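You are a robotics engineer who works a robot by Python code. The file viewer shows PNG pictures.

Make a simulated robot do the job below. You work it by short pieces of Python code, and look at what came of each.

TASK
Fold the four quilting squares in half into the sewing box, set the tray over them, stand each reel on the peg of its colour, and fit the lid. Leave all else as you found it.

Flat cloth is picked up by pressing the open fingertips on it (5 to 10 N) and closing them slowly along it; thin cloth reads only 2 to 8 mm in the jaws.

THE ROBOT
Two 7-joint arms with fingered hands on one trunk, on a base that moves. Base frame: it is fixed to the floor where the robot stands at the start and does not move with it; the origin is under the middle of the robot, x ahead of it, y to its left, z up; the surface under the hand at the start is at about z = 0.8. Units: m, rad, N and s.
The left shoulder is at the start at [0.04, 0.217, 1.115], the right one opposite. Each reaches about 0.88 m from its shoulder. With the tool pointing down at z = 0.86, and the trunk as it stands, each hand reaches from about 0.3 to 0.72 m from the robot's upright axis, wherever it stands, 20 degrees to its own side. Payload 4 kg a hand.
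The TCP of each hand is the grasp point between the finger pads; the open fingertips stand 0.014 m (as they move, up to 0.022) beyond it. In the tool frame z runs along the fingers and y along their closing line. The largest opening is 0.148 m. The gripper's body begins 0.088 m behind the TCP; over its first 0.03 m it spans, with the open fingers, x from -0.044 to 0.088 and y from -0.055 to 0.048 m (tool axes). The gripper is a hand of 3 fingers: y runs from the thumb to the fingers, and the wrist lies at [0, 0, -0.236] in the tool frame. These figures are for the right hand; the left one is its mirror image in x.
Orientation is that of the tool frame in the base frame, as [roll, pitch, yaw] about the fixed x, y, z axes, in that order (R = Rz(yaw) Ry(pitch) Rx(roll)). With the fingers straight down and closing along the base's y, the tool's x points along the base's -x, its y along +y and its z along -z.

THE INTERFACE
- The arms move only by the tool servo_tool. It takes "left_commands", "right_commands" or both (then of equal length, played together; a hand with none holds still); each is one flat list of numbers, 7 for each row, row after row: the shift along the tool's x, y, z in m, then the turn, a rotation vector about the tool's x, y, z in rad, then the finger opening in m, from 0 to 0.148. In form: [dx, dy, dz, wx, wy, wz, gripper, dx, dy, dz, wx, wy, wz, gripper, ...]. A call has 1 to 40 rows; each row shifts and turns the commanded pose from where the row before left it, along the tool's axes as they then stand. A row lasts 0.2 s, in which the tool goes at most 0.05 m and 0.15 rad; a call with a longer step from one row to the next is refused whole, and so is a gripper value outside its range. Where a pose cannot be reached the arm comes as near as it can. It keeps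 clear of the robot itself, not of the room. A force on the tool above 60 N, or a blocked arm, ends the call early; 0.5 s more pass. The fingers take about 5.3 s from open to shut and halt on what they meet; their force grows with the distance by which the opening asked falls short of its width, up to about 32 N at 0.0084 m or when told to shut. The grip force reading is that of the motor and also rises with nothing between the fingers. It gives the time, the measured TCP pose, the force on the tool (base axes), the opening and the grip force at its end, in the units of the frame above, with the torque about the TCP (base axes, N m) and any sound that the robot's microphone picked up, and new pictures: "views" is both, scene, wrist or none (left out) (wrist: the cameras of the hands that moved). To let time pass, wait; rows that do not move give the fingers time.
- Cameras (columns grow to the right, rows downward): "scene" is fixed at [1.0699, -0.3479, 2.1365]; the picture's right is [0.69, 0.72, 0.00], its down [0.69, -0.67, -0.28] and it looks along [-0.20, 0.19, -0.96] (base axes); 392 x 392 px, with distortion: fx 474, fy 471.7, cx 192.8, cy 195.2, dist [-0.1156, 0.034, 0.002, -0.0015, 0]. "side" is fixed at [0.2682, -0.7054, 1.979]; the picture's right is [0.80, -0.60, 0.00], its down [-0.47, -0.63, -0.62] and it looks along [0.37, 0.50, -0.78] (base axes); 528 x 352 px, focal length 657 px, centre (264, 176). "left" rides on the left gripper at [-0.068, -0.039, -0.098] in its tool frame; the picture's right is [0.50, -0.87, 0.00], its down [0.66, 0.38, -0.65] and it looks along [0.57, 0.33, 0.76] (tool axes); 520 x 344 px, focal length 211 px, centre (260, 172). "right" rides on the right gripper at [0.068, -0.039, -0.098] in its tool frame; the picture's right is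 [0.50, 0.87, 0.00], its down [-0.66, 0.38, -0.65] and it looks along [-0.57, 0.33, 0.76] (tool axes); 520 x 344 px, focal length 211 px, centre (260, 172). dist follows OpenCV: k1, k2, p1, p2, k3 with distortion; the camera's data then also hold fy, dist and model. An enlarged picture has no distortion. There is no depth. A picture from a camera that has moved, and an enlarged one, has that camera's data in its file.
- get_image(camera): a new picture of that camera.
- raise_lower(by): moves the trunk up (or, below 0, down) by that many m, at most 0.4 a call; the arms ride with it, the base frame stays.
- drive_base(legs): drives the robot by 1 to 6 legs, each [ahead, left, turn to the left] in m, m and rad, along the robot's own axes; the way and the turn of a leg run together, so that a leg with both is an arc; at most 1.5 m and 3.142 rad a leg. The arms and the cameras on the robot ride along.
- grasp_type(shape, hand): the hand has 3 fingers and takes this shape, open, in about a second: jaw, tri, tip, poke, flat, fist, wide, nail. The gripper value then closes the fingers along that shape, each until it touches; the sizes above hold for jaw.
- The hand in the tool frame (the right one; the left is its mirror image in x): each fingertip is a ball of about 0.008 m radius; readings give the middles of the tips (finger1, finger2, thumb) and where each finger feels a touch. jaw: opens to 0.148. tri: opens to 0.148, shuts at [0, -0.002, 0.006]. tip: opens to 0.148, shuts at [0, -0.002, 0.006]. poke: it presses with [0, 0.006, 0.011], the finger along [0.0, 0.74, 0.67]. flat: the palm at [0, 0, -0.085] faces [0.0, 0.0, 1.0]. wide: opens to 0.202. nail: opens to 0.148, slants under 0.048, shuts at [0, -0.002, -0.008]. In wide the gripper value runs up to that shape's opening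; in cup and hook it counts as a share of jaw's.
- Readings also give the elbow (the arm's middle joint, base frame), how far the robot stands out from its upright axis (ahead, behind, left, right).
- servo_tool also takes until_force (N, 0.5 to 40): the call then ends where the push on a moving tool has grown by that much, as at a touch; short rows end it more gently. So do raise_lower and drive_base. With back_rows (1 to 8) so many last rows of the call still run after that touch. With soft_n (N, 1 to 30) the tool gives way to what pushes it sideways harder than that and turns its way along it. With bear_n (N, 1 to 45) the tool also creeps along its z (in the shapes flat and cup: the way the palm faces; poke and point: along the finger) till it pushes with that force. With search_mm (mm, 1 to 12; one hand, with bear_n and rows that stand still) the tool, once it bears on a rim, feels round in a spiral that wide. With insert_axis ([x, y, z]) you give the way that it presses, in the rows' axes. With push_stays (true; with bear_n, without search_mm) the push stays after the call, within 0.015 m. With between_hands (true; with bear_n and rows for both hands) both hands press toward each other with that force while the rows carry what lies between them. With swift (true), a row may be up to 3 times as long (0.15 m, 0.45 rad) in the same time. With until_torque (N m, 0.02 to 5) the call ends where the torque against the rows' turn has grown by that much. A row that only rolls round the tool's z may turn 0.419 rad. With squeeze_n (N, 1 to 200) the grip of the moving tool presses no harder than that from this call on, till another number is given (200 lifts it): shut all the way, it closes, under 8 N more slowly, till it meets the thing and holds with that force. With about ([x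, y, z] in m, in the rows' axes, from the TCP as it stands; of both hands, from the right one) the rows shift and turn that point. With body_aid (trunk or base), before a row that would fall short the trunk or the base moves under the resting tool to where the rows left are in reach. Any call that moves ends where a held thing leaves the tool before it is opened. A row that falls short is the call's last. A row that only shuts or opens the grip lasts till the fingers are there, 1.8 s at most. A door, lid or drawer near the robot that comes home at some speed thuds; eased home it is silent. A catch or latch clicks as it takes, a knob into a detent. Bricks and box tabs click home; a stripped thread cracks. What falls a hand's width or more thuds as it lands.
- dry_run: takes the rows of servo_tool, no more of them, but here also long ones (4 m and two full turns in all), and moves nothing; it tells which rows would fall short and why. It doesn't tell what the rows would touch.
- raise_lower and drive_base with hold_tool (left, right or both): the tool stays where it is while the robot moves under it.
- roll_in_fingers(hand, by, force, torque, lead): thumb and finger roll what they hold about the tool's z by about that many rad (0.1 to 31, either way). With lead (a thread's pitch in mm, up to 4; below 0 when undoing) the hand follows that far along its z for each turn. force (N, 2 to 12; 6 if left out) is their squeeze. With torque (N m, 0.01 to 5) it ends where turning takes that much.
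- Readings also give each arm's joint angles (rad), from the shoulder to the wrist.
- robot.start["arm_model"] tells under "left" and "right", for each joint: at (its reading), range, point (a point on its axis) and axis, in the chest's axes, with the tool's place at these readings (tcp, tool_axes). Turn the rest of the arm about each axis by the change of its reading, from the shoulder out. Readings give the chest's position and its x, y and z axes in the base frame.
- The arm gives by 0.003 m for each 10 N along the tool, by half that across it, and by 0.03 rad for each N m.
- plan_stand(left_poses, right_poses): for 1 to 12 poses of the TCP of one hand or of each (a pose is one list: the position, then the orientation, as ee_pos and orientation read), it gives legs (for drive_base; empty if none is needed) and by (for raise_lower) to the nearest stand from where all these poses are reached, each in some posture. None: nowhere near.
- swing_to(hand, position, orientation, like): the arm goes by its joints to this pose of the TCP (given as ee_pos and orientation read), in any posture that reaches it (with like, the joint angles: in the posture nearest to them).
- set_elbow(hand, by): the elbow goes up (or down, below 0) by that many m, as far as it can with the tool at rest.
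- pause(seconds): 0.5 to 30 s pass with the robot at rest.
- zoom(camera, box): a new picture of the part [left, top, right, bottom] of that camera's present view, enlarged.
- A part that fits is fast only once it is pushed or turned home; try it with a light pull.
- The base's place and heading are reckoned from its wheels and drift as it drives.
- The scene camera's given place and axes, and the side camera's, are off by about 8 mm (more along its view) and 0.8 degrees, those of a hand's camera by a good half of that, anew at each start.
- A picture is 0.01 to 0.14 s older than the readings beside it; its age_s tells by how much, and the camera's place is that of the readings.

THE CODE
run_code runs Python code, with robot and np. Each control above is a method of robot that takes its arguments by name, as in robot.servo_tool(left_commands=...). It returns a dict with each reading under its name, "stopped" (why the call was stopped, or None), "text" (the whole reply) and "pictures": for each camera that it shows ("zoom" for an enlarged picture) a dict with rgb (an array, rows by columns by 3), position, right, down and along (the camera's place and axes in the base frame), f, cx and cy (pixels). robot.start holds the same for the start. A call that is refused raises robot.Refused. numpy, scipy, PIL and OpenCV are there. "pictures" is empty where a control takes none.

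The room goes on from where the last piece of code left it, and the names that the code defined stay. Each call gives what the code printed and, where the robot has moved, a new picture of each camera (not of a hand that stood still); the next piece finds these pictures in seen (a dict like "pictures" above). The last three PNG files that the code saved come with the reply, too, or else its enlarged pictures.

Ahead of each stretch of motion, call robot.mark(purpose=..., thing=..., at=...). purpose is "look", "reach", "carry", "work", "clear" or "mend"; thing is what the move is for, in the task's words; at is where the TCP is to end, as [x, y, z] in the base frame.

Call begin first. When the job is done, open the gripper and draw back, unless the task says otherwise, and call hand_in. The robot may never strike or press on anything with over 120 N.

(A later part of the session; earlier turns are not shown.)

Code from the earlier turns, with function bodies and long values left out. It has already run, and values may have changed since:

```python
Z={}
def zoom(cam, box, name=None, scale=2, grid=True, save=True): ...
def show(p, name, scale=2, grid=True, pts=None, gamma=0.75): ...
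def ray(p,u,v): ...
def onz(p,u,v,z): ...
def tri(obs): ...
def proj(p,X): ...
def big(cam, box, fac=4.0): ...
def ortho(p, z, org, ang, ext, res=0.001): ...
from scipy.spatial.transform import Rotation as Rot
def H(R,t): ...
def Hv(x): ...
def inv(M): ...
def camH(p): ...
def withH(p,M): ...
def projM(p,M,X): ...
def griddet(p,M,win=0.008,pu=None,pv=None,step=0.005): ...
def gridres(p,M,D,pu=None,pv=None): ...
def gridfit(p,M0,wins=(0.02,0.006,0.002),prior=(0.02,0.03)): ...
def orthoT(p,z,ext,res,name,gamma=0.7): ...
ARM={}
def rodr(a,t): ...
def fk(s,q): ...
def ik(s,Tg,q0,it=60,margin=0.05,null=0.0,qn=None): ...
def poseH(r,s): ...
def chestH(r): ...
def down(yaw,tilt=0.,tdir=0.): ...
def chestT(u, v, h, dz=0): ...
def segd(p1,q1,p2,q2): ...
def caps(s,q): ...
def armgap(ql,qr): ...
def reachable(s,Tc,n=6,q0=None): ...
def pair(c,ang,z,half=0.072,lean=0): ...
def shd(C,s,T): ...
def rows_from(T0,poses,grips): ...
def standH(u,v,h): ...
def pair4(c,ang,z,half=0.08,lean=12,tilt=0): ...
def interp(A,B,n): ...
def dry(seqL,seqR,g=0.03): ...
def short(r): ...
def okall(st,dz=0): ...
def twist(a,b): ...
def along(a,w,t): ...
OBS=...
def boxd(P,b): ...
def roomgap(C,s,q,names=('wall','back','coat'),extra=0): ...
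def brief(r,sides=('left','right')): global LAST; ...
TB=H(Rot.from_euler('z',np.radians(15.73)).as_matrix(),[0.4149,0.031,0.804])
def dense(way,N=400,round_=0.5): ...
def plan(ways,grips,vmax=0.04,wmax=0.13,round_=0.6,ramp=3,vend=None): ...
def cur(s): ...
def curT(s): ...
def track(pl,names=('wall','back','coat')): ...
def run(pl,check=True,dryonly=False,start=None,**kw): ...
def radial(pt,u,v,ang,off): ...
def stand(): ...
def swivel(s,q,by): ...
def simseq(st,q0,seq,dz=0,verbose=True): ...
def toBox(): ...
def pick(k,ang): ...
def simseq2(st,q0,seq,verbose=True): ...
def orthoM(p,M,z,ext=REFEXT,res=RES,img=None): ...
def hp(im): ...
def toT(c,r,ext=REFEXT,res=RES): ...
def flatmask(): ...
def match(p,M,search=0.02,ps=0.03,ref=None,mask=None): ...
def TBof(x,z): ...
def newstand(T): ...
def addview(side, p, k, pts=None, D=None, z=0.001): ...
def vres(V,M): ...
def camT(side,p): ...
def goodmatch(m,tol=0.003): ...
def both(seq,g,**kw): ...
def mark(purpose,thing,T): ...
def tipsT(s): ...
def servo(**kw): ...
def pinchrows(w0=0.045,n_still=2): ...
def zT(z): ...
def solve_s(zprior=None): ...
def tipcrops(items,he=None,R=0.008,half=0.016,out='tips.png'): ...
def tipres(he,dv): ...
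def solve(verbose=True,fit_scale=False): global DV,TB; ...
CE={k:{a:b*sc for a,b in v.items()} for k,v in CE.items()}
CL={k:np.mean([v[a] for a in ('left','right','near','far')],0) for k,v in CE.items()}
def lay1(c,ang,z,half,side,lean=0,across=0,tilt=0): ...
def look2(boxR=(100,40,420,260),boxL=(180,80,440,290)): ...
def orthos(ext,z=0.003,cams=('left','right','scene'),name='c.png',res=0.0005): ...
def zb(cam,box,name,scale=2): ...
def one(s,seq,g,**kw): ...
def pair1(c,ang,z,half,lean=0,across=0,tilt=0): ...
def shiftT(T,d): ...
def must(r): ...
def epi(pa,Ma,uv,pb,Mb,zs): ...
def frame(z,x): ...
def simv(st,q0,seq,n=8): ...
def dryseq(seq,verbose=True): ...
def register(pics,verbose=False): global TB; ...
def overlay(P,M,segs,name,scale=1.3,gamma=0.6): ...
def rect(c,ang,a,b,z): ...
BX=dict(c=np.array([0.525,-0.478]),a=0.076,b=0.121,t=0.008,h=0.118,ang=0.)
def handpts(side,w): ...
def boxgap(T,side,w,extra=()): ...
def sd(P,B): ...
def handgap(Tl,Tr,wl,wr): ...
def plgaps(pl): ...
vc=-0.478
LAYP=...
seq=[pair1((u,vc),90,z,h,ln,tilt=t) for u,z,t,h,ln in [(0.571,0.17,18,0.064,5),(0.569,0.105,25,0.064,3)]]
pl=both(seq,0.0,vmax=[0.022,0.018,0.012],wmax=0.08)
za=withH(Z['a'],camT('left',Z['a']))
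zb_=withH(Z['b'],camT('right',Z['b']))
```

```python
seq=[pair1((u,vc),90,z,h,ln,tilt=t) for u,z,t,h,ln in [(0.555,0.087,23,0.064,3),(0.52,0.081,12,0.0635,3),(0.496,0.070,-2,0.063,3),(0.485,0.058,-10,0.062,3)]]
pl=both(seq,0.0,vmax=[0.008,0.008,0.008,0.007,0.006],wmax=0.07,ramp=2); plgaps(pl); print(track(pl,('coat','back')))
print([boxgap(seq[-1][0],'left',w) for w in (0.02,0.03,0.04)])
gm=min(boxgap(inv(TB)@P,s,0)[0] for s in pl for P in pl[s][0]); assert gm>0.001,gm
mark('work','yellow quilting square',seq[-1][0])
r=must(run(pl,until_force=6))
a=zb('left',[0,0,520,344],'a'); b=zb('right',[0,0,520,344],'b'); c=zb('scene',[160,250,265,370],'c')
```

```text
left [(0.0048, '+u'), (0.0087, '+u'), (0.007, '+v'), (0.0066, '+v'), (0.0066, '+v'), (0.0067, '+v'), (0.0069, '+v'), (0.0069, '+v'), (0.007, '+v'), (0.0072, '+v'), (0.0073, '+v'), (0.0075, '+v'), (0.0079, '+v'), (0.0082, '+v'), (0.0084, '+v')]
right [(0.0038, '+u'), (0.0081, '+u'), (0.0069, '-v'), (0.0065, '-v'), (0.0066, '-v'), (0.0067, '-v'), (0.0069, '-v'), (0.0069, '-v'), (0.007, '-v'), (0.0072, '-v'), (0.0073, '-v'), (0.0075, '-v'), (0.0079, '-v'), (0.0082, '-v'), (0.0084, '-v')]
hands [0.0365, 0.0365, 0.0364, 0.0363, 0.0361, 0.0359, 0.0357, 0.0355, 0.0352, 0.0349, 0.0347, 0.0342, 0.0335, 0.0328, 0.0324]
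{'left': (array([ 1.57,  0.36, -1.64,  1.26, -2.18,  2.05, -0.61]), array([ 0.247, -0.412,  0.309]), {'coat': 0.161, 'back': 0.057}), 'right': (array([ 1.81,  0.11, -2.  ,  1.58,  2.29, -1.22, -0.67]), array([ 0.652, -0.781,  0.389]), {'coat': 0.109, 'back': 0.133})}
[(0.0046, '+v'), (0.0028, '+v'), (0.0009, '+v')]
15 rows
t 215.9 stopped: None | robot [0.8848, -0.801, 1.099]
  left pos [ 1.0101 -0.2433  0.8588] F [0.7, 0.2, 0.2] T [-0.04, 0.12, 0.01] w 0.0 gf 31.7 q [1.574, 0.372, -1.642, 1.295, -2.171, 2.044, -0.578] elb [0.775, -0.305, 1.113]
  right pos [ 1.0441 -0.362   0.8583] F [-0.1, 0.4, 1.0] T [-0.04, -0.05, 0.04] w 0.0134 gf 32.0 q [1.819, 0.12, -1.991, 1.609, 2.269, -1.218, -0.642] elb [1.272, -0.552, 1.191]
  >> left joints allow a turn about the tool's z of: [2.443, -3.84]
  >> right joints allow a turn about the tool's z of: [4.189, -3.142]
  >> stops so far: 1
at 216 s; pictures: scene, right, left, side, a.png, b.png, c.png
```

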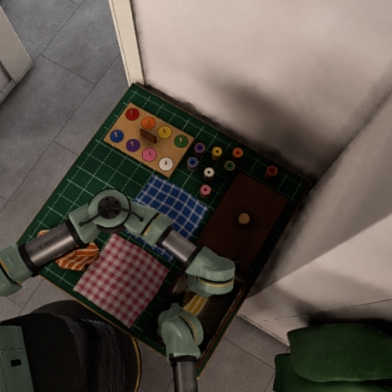

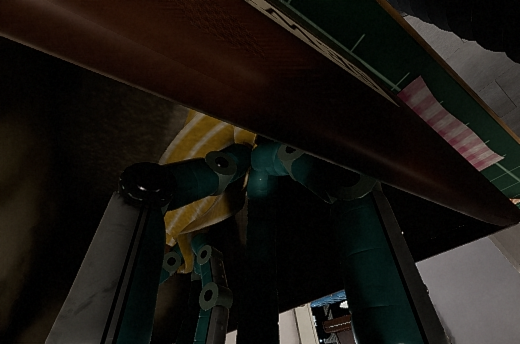

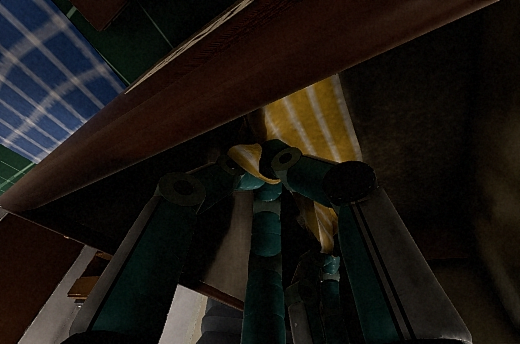

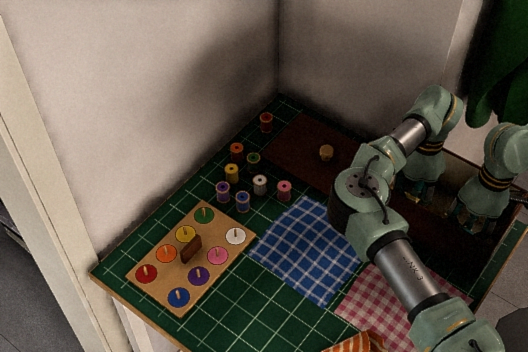

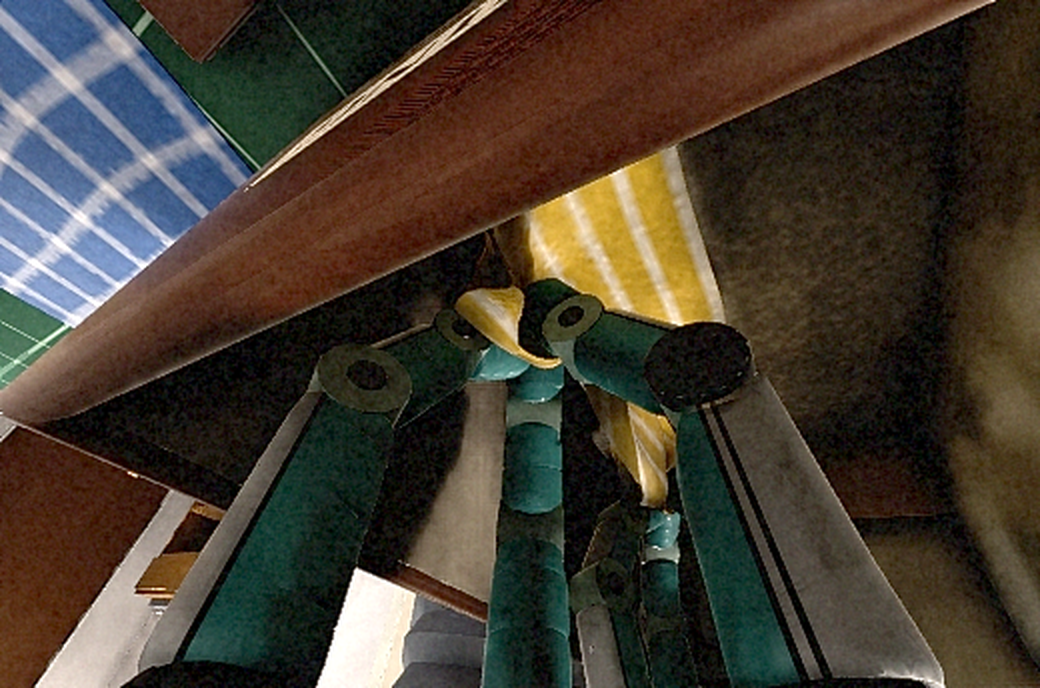

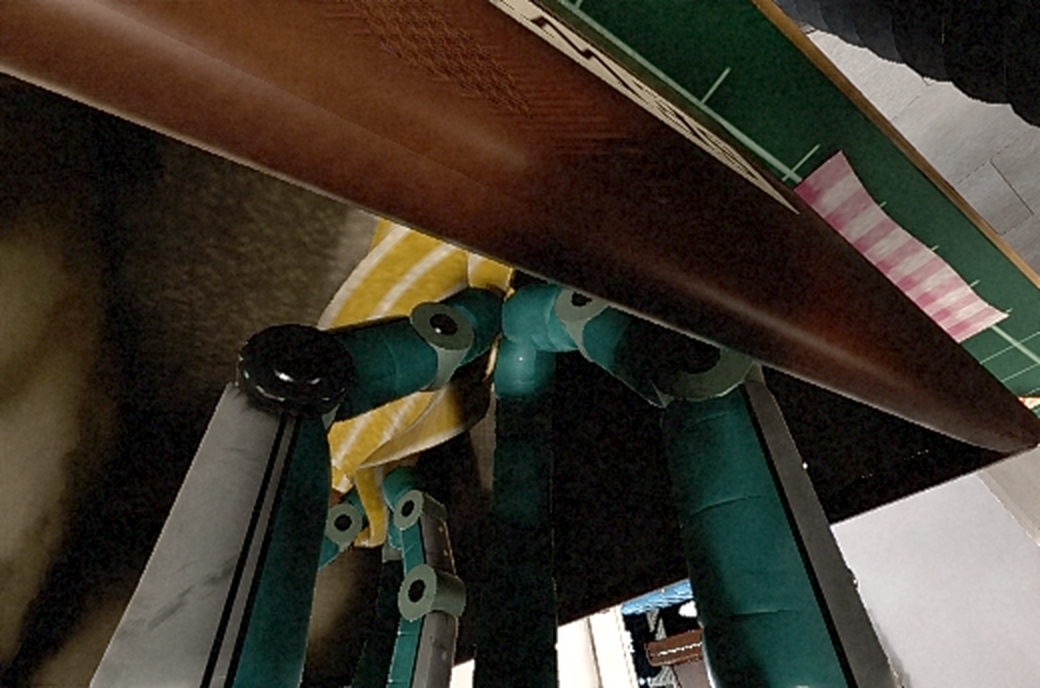

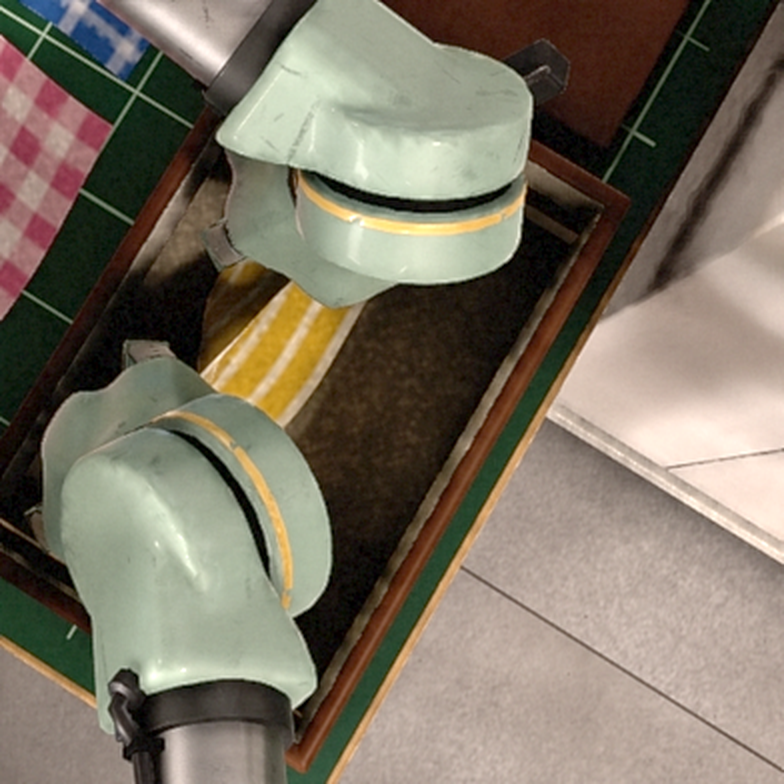

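```python
P=pair1((0.487,vc),90,0.061,0.060,3,tilt=-8)
print(boxgap(P[0],'left',0.04),boxgap(P[1],'right',0.04),handgap(*P,0.04,0.04))
mark('clear','yellow quilting square',P[0])
pl={s:(interp(cur(s),TB@T,6),list(np.linspace(0.016,0.04,6))) for s,T in zip(('left','right'),P)}
for s in pl: pl[s]=(list(pl[s][0])+[pl[s][0][-1]]*3,pl[s][1]+[0.04]*3)
r=must(run(pl))
a=zb('left',[0,0,520,344],'a'); b=zb('right',[0,0,520,344],'b'); c=zb('scene',[160,250,265,370],'c')
```

```text
(0.0029, '+v') (0.0029, '-v') 0.0134
9 rows
t 218.0 stopped: None | robot [0.8848, -0.801, 1.099]
  left pos [ 1.0116 -0.2444  0.8614] F [1.1, 0.5, -0.1] T [-0.1, 0.2, -0.01] w 0.0401 gf 0.1 q [1.553, 0.391, -1.593, 1.321, -2.204, 2.054, -0.572] elb [0.769, -0.304, 1.107]
  right pos [ 1.0439 -0.3605  0.8615] F [-0.4, 0.0, -0.3] T [0.0, -0.07, 0.0] w 0.0385 gf 0.1 q [1.836, 0.099, -2.002, 1.602, 2.272, -1.232, -0.632] elb [1.265, -0.549, 1.198]
  >> left joints allow a turn about the tool's z of: [2.443, -3.84]
  >> right joints allow a turn about the tool's z of: [4.189, -3.142]
  >> stops so far: 1
at 219 s; pictures: scene, right, left, side, a.png, b.png, c.png
```

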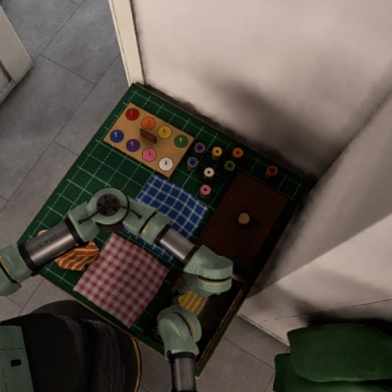

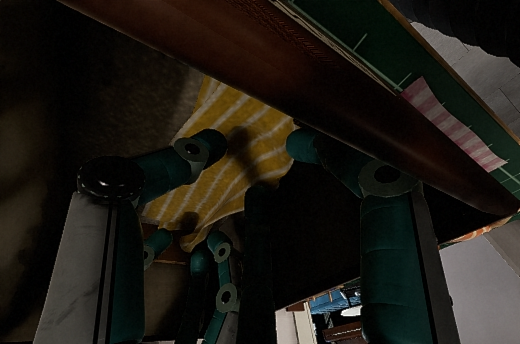

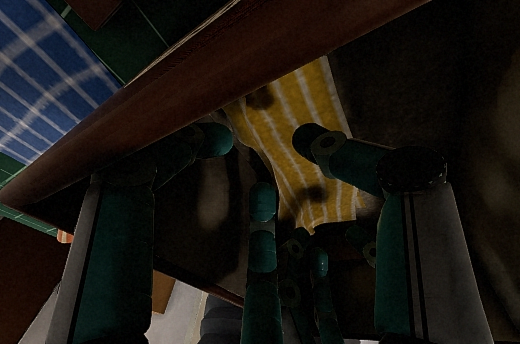

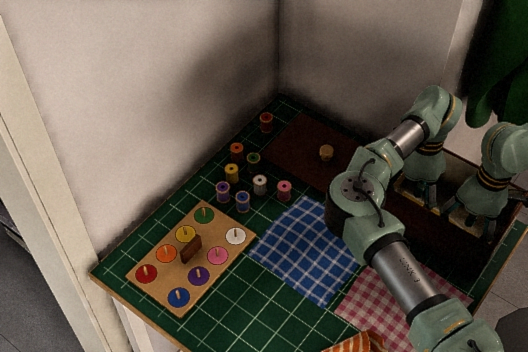

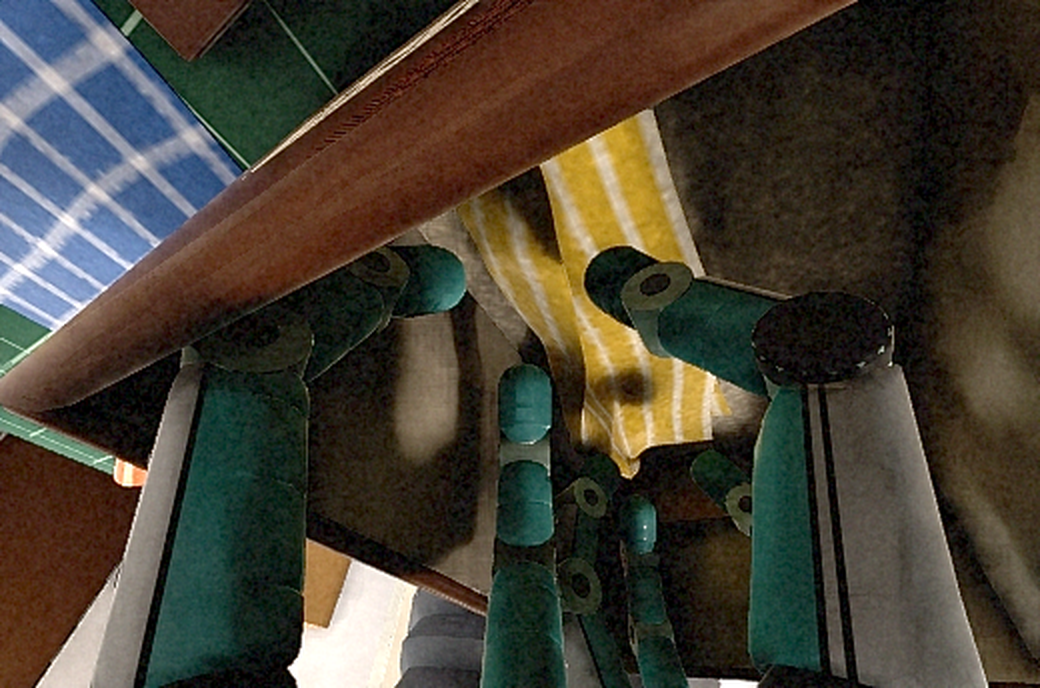

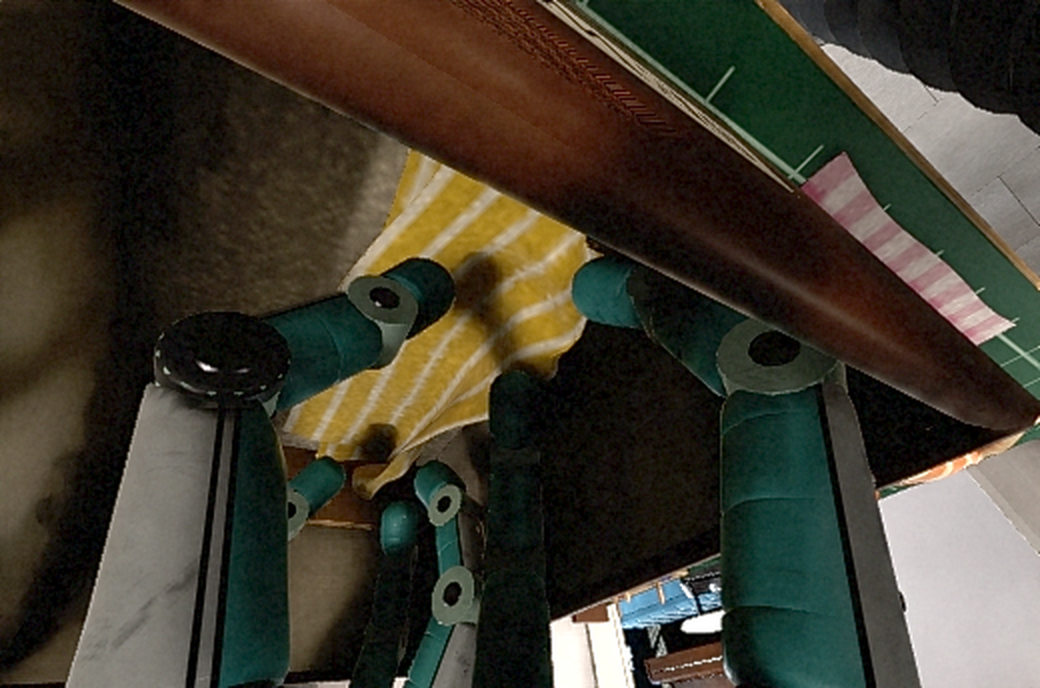

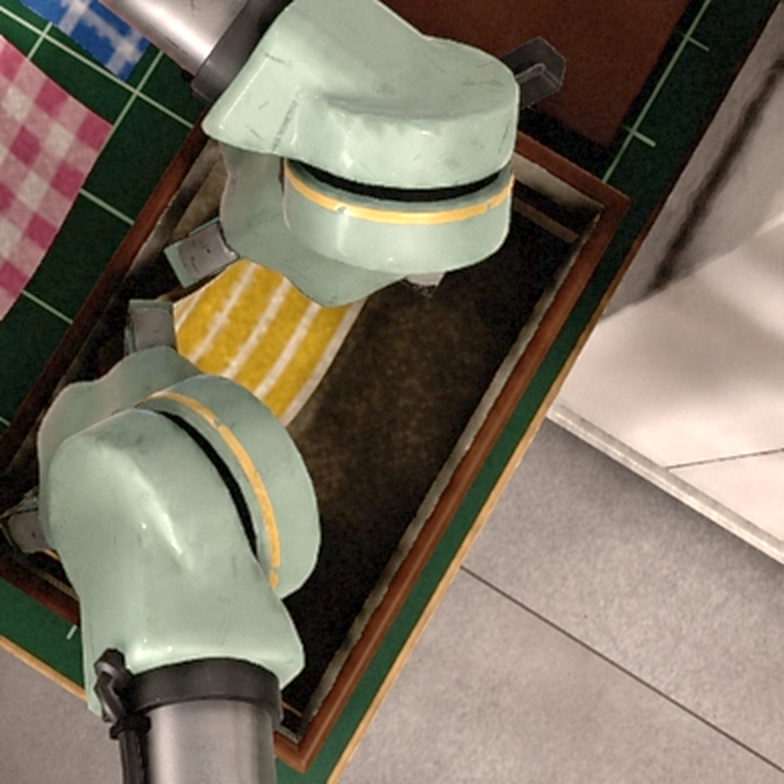

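```python
seq=[pair1((0.492,vc),90,0.11,0.060,3,tilt=-6),pair1((0.495,vc),90,0.165,0.068,3,tilt=0)]
pl=both(seq,0.04,vmax=0.02,wmax=0.08,ramp=2); plgaps(pl)
gm=min(boxgap(inv(TB)@P,s,0.04)[0] for s in pl for P in pl[s][0]); assert gm>0.001,gm
mark('clear','yellow quilting square',seq[-1][0])
r=must(run(pl))
a=zb('left',[100,0,460,240],'a'); b=zb('right',[60,0,420,240],'b'); c=zb('scene',[140,245,265,370],'c')
```

```text
left [(0.0026, '+v'), (0.0073, '+v'), (0.0131, '-u'), (0.0176, '-u'), (0.0243, '-u'), (0.0343, '+v'), (0.04, '+v')]
right [(0.0026, '-v'), (0.0073, '-v'), (0.013, '-u'), (0.0176, '-u'), (0.0243, '-u'), (0.0343, '-v'), (0.04, '-v')]
hands [0.0139, 0.0137, 0.0139, 0.0169, 0.0219, 0.0269, 0.0294]
7 rows
t 220.7 stopped: None | robot [0.8848, -0.801, 1.099]
  left pos [ 1.0164 -0.2351  0.9649] F [-0.2, 0.3, -0.7] T [-0.06, -0.02, 0.01] w 0.0401 gf 0.1 q [1.716, 0.449, -1.524, 1.367, -2.129, 2.096, -0.602] elb [0.746, -0.304, 1.164]
  right pos [ 1.053  -0.3653  0.9646] F [-0.7, 0.0, -0.2] T [-0.01, -0.12, 0.0] w 0.0385 gf 0.0 q [2.082, 0.077, -1.977, 1.625, 2.457, -1.4, -0.56] elb [1.242, -0.573, 1.283]
  >> left joints allow a turn about the tool's z of: [2.443, -4.014]
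  >> right joints allow a turn about the tool's z of: [4.014, -3.316]
  >> stops so far: 1
at 222 s; pictures: scene, right, left, side, a.png, b.png, c.png
```

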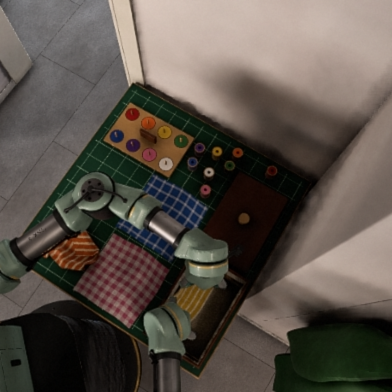

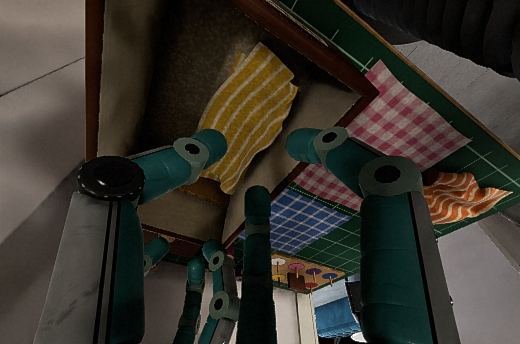

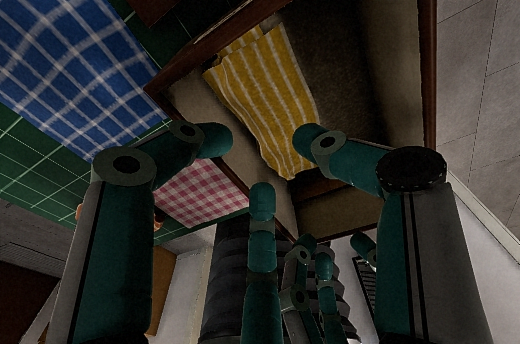

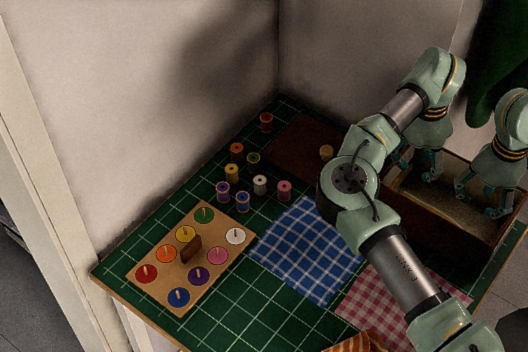

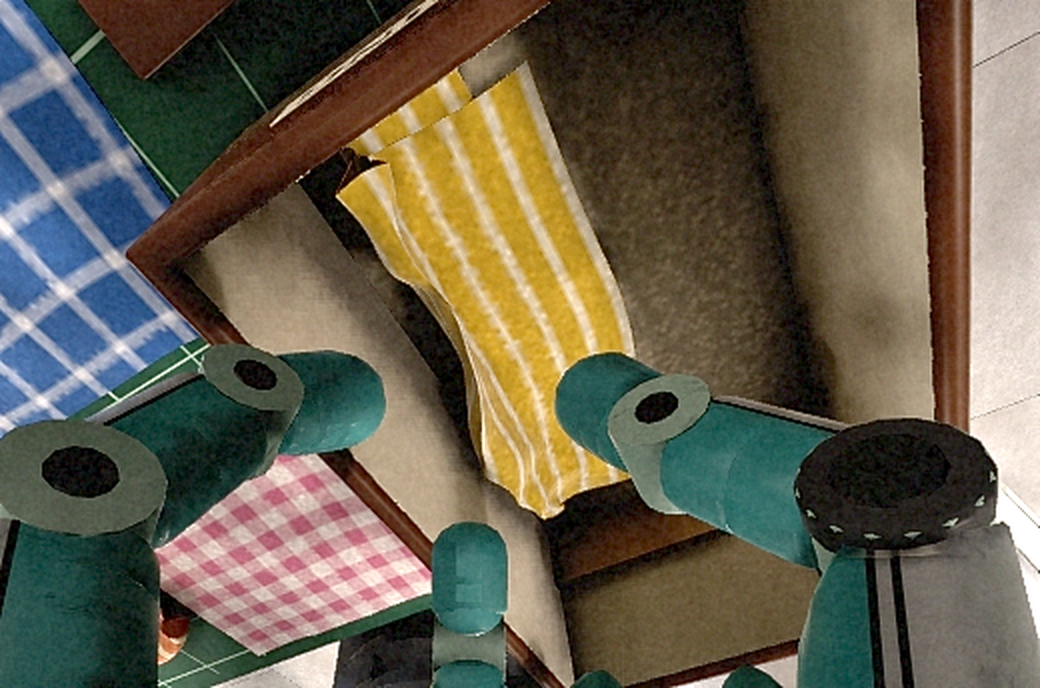

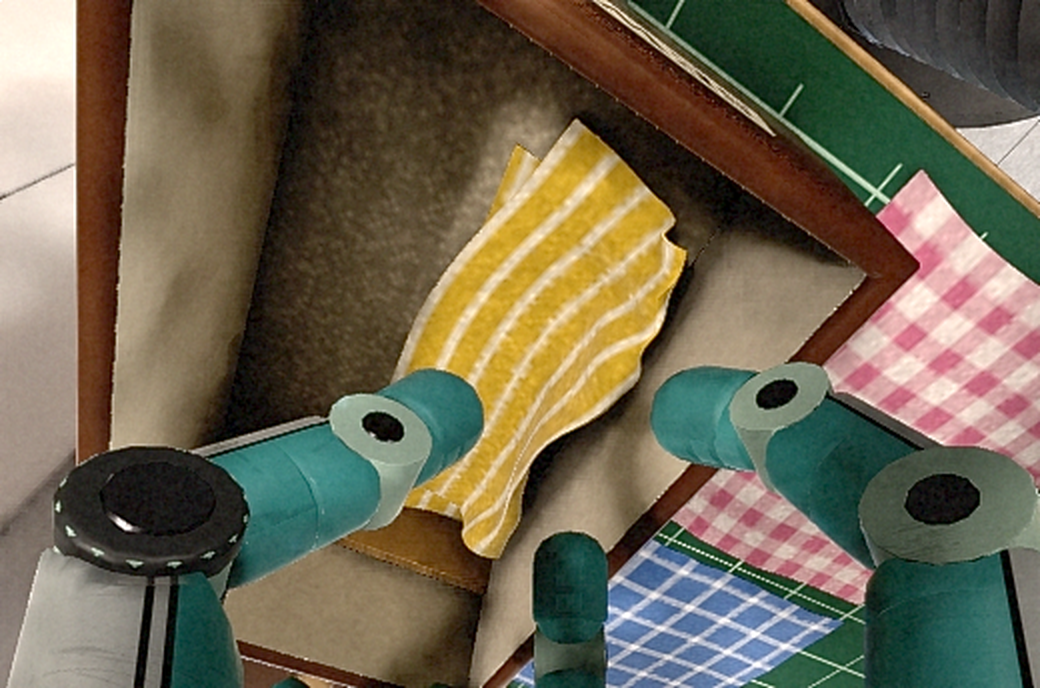

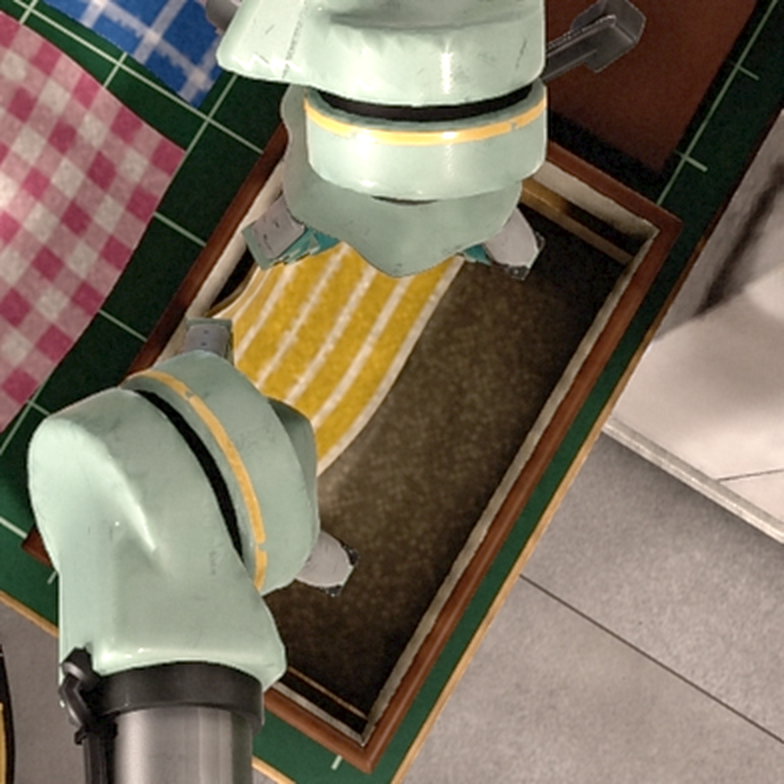

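```python
za=withH(Z['a'],camT('left',Z['a'])); zb_=withH(Z['b'],camT('right',Z['b']))
print('left apex',tri([(za,337/2,195/2),(zb_,487/2,555/2)]))
print('right apex',tri([(za,545/2,517/2),(zb_,686/2,252/2)]))
for n,c,u,v in (('TL',za,527,62),('BL',za,457,66),('TR',zb_,577,120),('BR',zb_,519,145)): print(n,np.round(onz(c,u/2,v/2,0.012),3))
orthos((0.42,0.63,-0.62,-0.33),z=0.012,res=0.0006)
```

```text
left apex (array([ 0.461 , -0.3771,  0.0385]), [0.005, 0.005])
right apex (array([ 0.4596, -0.5604,  0.0308]), [0.0004, 0.0004])
TL [ 0.538 -0.38   0.012]
BL [ 0.517 -0.369  0.012]
TR [ 0.514 -0.573  0.012]
BR [ 0.528 -0.556  0.012]
at 222 s; pictures: c.png
```

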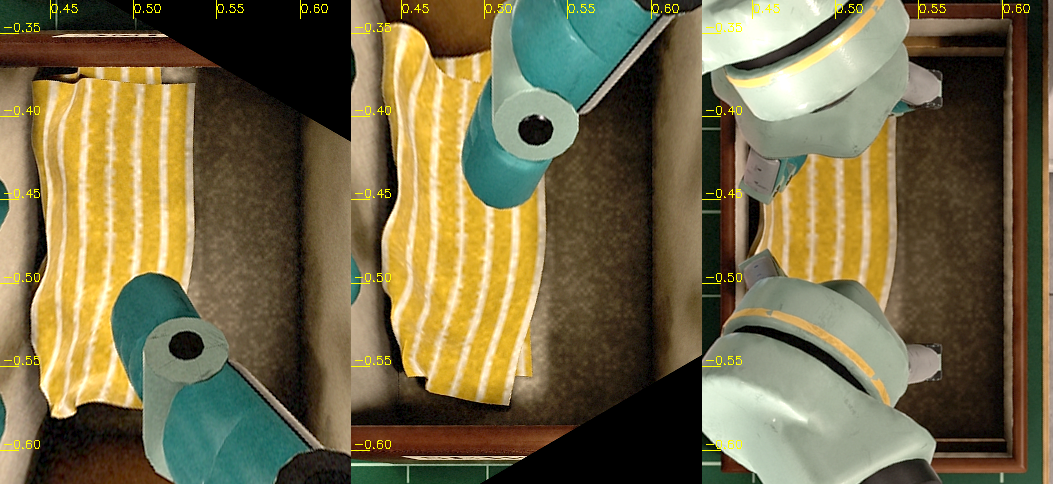

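```python
print(CE['pink'] if 'pink' in CE else CE.keys()); print(CL)
orthos((0.15,0.45,-0.65,-0.38),z=0.002,cams=('right','side','scene'),res=0.0007)
def layT(c,ang,side,w,lean=8,z=0.0115,inset=0.085):
    """thumb and inner finger astride the midline at 'inset' from the centre, outer finger outward and in the air. z: height of the two tips' middles"""
    d=np.array([np.cos(np.radians(ang)),np.sin(np.radians(ang)),0]); sg=1 if side=='left' else -1
    R=lay1(c,ang,0,0,side,-lean)[:3,:3]@Rot.from_euler('z',30*sg,degrees=True).as_matrix()
    r=w/2+0.008; th=np.array([0,-r,0.006]); fi=np.array([sg*0.866*r,0.5*r,0.006]); fo=np.array([-sg*0.866*r,0.5*r,0.006])
    p=np.array([c[0],c[1],z])+sg*inset*d-R@((th+fi)/2)
    return H(R,p)
cp=np.array(CL['pink'][:2]) if isinstance(CL,dict) else None
for s in ARM:
    for w in (0.084,0.02):
        T=layT((0.2994,-0.518),88.2,s,w); r_=w/2+0.008
        print(s,w,np.round(T[:3,3],4),np.round([(T@np.array([x,y,0.006,1]))[:3] for x,y in ((0,-r_),(0.866*r_,r_/2),(-0.866*r_,r_/2))],4).tolist(),boxgap(T,s,w))
```

```text
{'corners': array([[ 0.2023, -0.4189],
       [ 0.1957, -0.6174],
       [ 0.3932, -0.6235],
       [ 0.4003, -0.4245]]), 'left': array([ 0.1987, -0.5172]), 'near': array([ 0.2945, -0.6184]), 'right': array([ 0.4028, -0.5247]), 'far': array([ 0.3015, -0.4134])}
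{'yellow': array([ 0.0836, -0.3008]), 'blue': array([ 0.2995, -0.3009]), 'orange': array([ 0.0835, -0.5187]), 'pink': array([ 0.2994, -0.5184])}
left 0.084 [ 0.3028 -0.4091  0.0209] [[0.3453, -0.4344, 0.0115], [0.2588, -0.4317, 0.0115], [0.3044, -0.3588, 0.0219]] (0.0455, '-u')
left 0.02 [ 0.3023 -0.425   0.0187] [[0.3177, -0.4335, 0.0115], [0.2865, -0.4326, 0.0115], [0.3029, -0.4063, 0.0153]] (0.046, '-u')
right 0.084 [ 0.296  -0.6269  0.0209] [[0.34, -0.6043, 0.0115], [0.2944, -0.6772, 0.0219], [0.2535, -0.6016, 0.0115]] (0.0759, '-u')
right 0.02 [ 0.2965 -0.611   0.0187] [[0.3123, -0.6034, 0.0115], [0.2959, -0.6297, 0.0153], [0.2811, -0.6025, 0.0115]] (0.0681, '-v')
at 222 s; pictures: c.png
```

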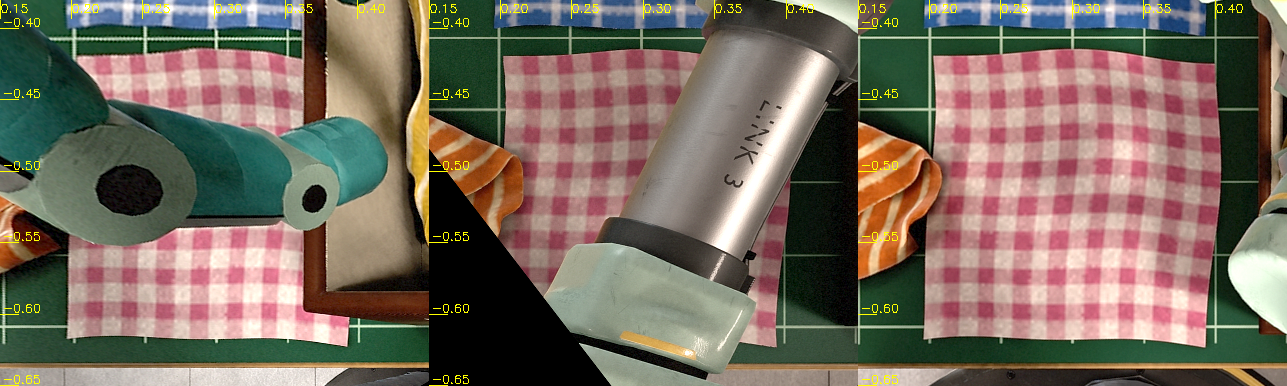

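```python
cP=(0.2985,-0.516); aP=88.2
def pairT(c,ang,w,lean=8,z=0.0115,inset=0.0875): return tuple(layT(c,ang,s,w,lean,z,inset) for s in ('left','right'))
E0=pairT(cP,aP,0.084,z=0.0145)
mid=tuple(H(interp(curT(s),T,2)[0][:3,:3],[0.385,(curT(s)[1,3]+T[1,3])/2,0.168]) for s,T in zip(('left','right'),E0))
seq=[mid,pairT((0.305,-0.516),aP,0.084,z=0.10),E0]
pl=both(seq,[0.04,0.05,0.084,0.084],vmax=[0.035,0.035,0.03,0.02],wmax=0.1); plgaps(pl); print(track(pl,('coat','back','box'))); run(pl,dryonly=True)
t=dryseq([('a',seq[0]),('b',seq[1]),('c',E0),('d',pairT(cP,aP,0.02)),('e',pair1(cP,aP,0.04,0.064,3)),('f',pair1(cP,aP,0.0175,0.064,3)),('g',pair1(cP,aP,0.2,0.064,3))])
```

```text
left [(0.036, '-u'), (0.0315, '-u'), (0.0357, '-u'), (0.033, '-u'), (0.0368, '-u'), (0.0438, '-u'), (0.0547, '-u'), (0.0667, '-u'), (0.0718, '-u'), (0.059, '-u'), (0.0487, '-u'), (0.0462, '-u'), (0.0463, '-u')]
right [(0.0357, '-u'), (0.0315, '-u'), (0.0356, '-u'), (0.0329, '-u'), (0.0372, '-u'), (0.0456, '-u'), (0.0579, '-u'), (0.0711, '-u'), (0.0765, '-u'), (0.0778, '-u'), (0.0774, '-u'), (0.0767, '-u'), (0.077, '-u')]
hands [0.0327, 0.0411, 0.054, 0.062, 0.0633, 0.0652, 0.0678, 0.0706, 0.072, 0.0721, 0.0721, 0.0721, 0.0721]
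{'left': (array([ 1.51,  0.97, -1.69,  2.11, -2.38,  1.79, -0.77]), array([ 0.031, -0.377,  0.296]), {'coat': 0.198, 'back': 0.092, 'box': 0.026}), 'right': (array([ 1.87, -0.33, -1.99,  1.79,  2.26, -1.25, -0.54]), array([ 0.514, -0.697,  0.399]), {'coat': 0.146, 'back': 0.16, 'box': 0.026})}
DRY 13 rows: every row is in reach
['a', 'b', 'c', 'd', 'e', 'f', 'g'] every row is in reach
left fingertips at the last pose, as now bent (base frame): [[0.822, -0.309, 0.994], [0.834, -0.356, 0.996], [0.869, -0.322, 0.995]]
right fingertips at the last pose, as now bent (base frame): [[0.864, -0.479, 0.993], [0.853, -0.433, 0.995], [0.899, -0.446, 0.994]]
at 222 s; pictures: scene, side
```

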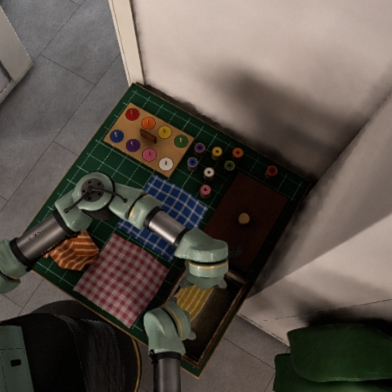

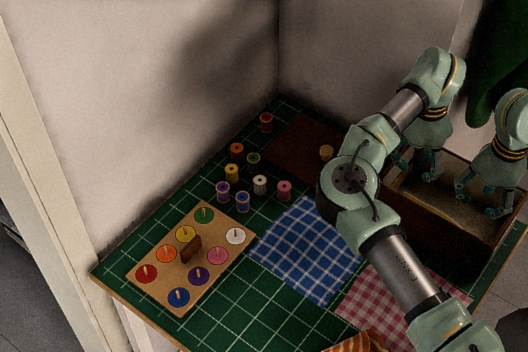

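```python
mark('reach','pink quilting square',E0[0])
r=must(run(pl))
print(np.round(tipsT('left'),4).tolist(),np.round(tipsT('right'),4).tolist())
a=zb('left',[0,0,520,344],'a'); b=zb('right',[0,0,520,344],'b')
```

```text
13 rows
t 224.6 stopped: None | robot [0.8848, -0.801, 1.099]
  left pos [ 0.8299 -0.2817  0.8249] F [0.3, 0.2, 0.3] T [-0.03, 0.04, 0.01] w 0.0835 gf 0.0 q [1.503, 0.969, -1.67, 2.124, -2.395, 1.819, -0.77] elb [0.561, -0.33, 1.095]
  right pos [ 0.8841 -0.4987  0.8246] F [0.6, 0.5, 1.4] T [-0.03, 0.1, -0.01] w 0.0842 gf 0.0 q [1.836, -0.316, -1.96, 1.805, 2.239, -1.304, -0.482] elb [1.12, -0.505, 1.192]
  >> left joints allow a turn about the tool's z of: [2.618, -4.189]
  >> right joints allow a turn about the tool's z of: [0.873, -3.316]
  >> stops so far: 1
[[0.3034, -0.3543, 0.0257], [0.2583, -0.4279, 0.0146], [0.3447, -0.4292, 0.0142]] [[0.2934, -0.6773, 0.0255], [0.2521, -0.6024, 0.0149], [0.3389, -0.6045, 0.0154]]
at 225 s; pictures: scene, right, left, side, a.png, b.png
```

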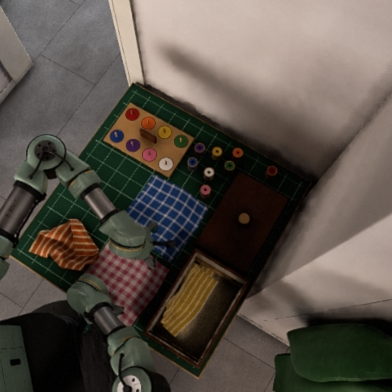

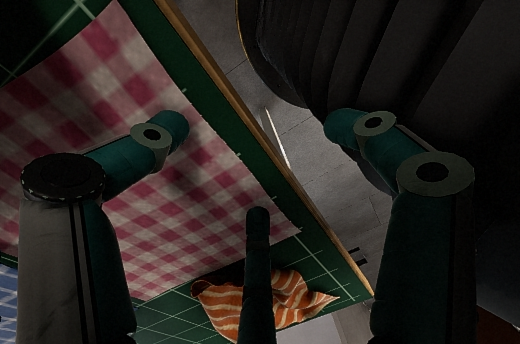

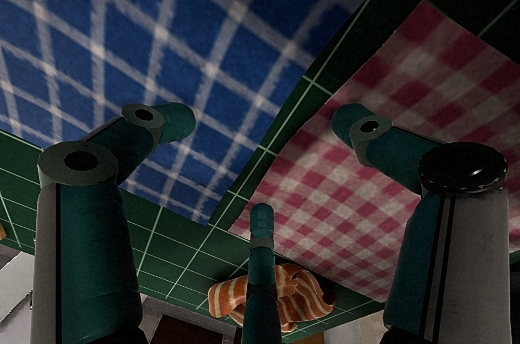

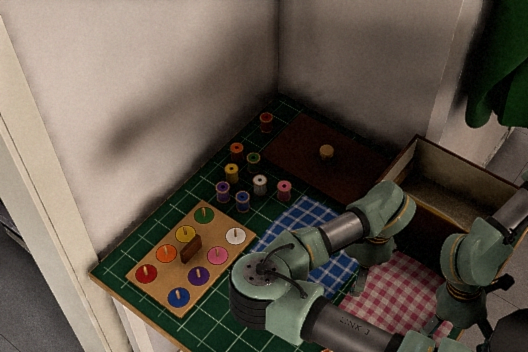

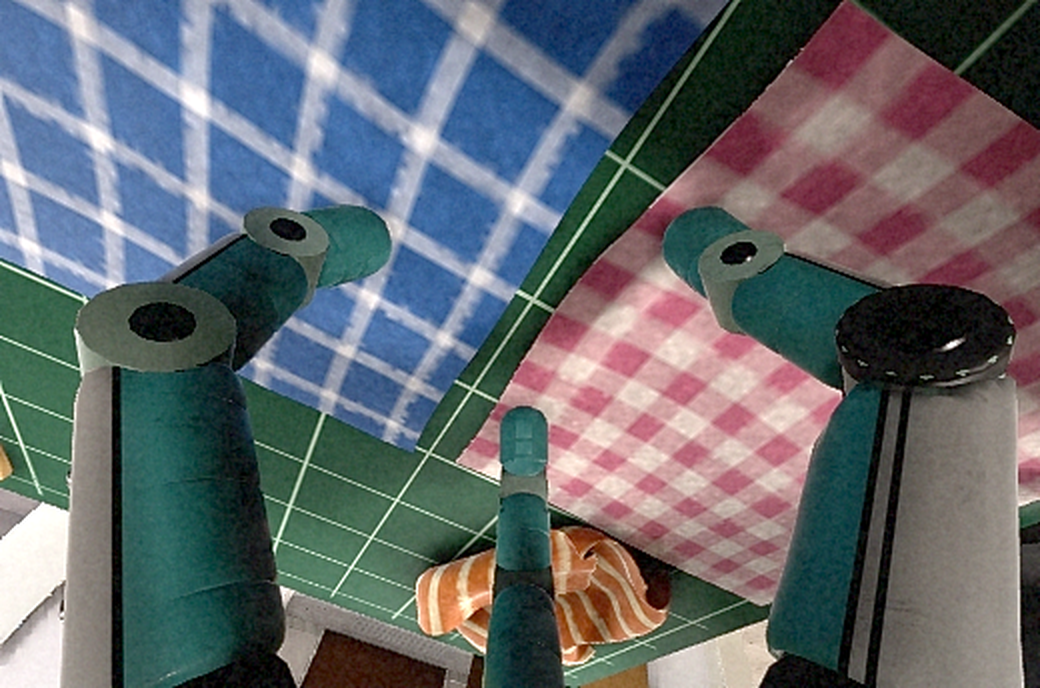

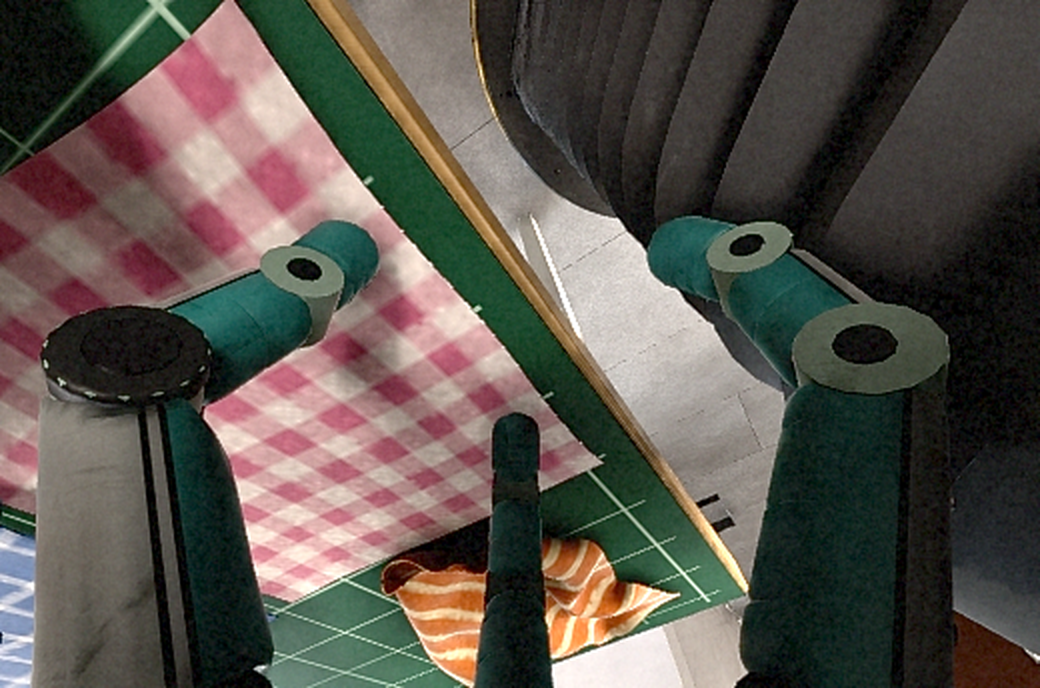

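```python
def ridge_rows(side,w0,w1,n,still=8):
    sg=1 if side=='left' else -1; R=[0,0,0,0,0,0,w0]*still; dr=(w0-w1)/2/n
    for i in range(n): R+=[sg*0.433*dr,-0.25*dr,0,0,0,0,w0-2*dr*(i+1)]
    return [float(x) for x in R]
mark('work','pink quilting square',pairT(cP,aP,0.02)[0])
r=servo(left_commands=ridge_rows('left',0.084,0.02,13),right_commands=ridge_rows('right',0.084,0.02,13),bear_n=5.5)
print(np.round(tipsT('left'),4).tolist(),np.round(tipsT('right'),4).tolist())
a=zb('left',[0,0,520,344],'a'); b=zb('right',[0,0,520,344],'b'); c=zb('side',[320,220,528,352],'c')
```

```text
t 227.2 stopped: stopped in row 11 (right hand): the held thing left the tool; the commanded pose is now the measured one | robot [0.8848, -0.801, 1.099]
  left pos [ 0.8293 -0.2816  0.8174] F [-0.2, 1.8, 3.9] T [-0.17, 0.11, 0.0] w 0.0954 gf 0.0 q [1.484, 0.969, -1.672, 2.119, -2.407, 1.803, -0.764] elb [0.561, -0.331, 1.091]
  right pos [ 0.8834 -0.4985  0.818 ] F [-0.1, -0.3, 3.0] T [0.0, 0.11, 0.01] w 0.0871 gf 0.0 q [1.82, -0.321, -1.97, 1.799, 2.222, -1.299, -0.482] elb [1.119, -0.504, 1.186]
  >> left joints allow a turn about the tool's z of: [2.618, -4.189]
  >> right joints allow a turn about the tool's z of: [0.873, -3.316]
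  >> stops so far: 1
  >> stopped in row 11 (right hand): the held thing left the tool; the commanded pose is now the measured one
[[0.3031, -0.3645, 0.0167], [0.2694, -0.421, 0.0094], [0.3339, -0.4233, 0.0092]] [[0.2928, -0.6693, 0.0174], [0.2612, -0.607, 0.01], [0.3298, -0.6091, 0.0092]]
at 228 s; pictures: scene, right, left, side, a.png, b.png, c.png
```

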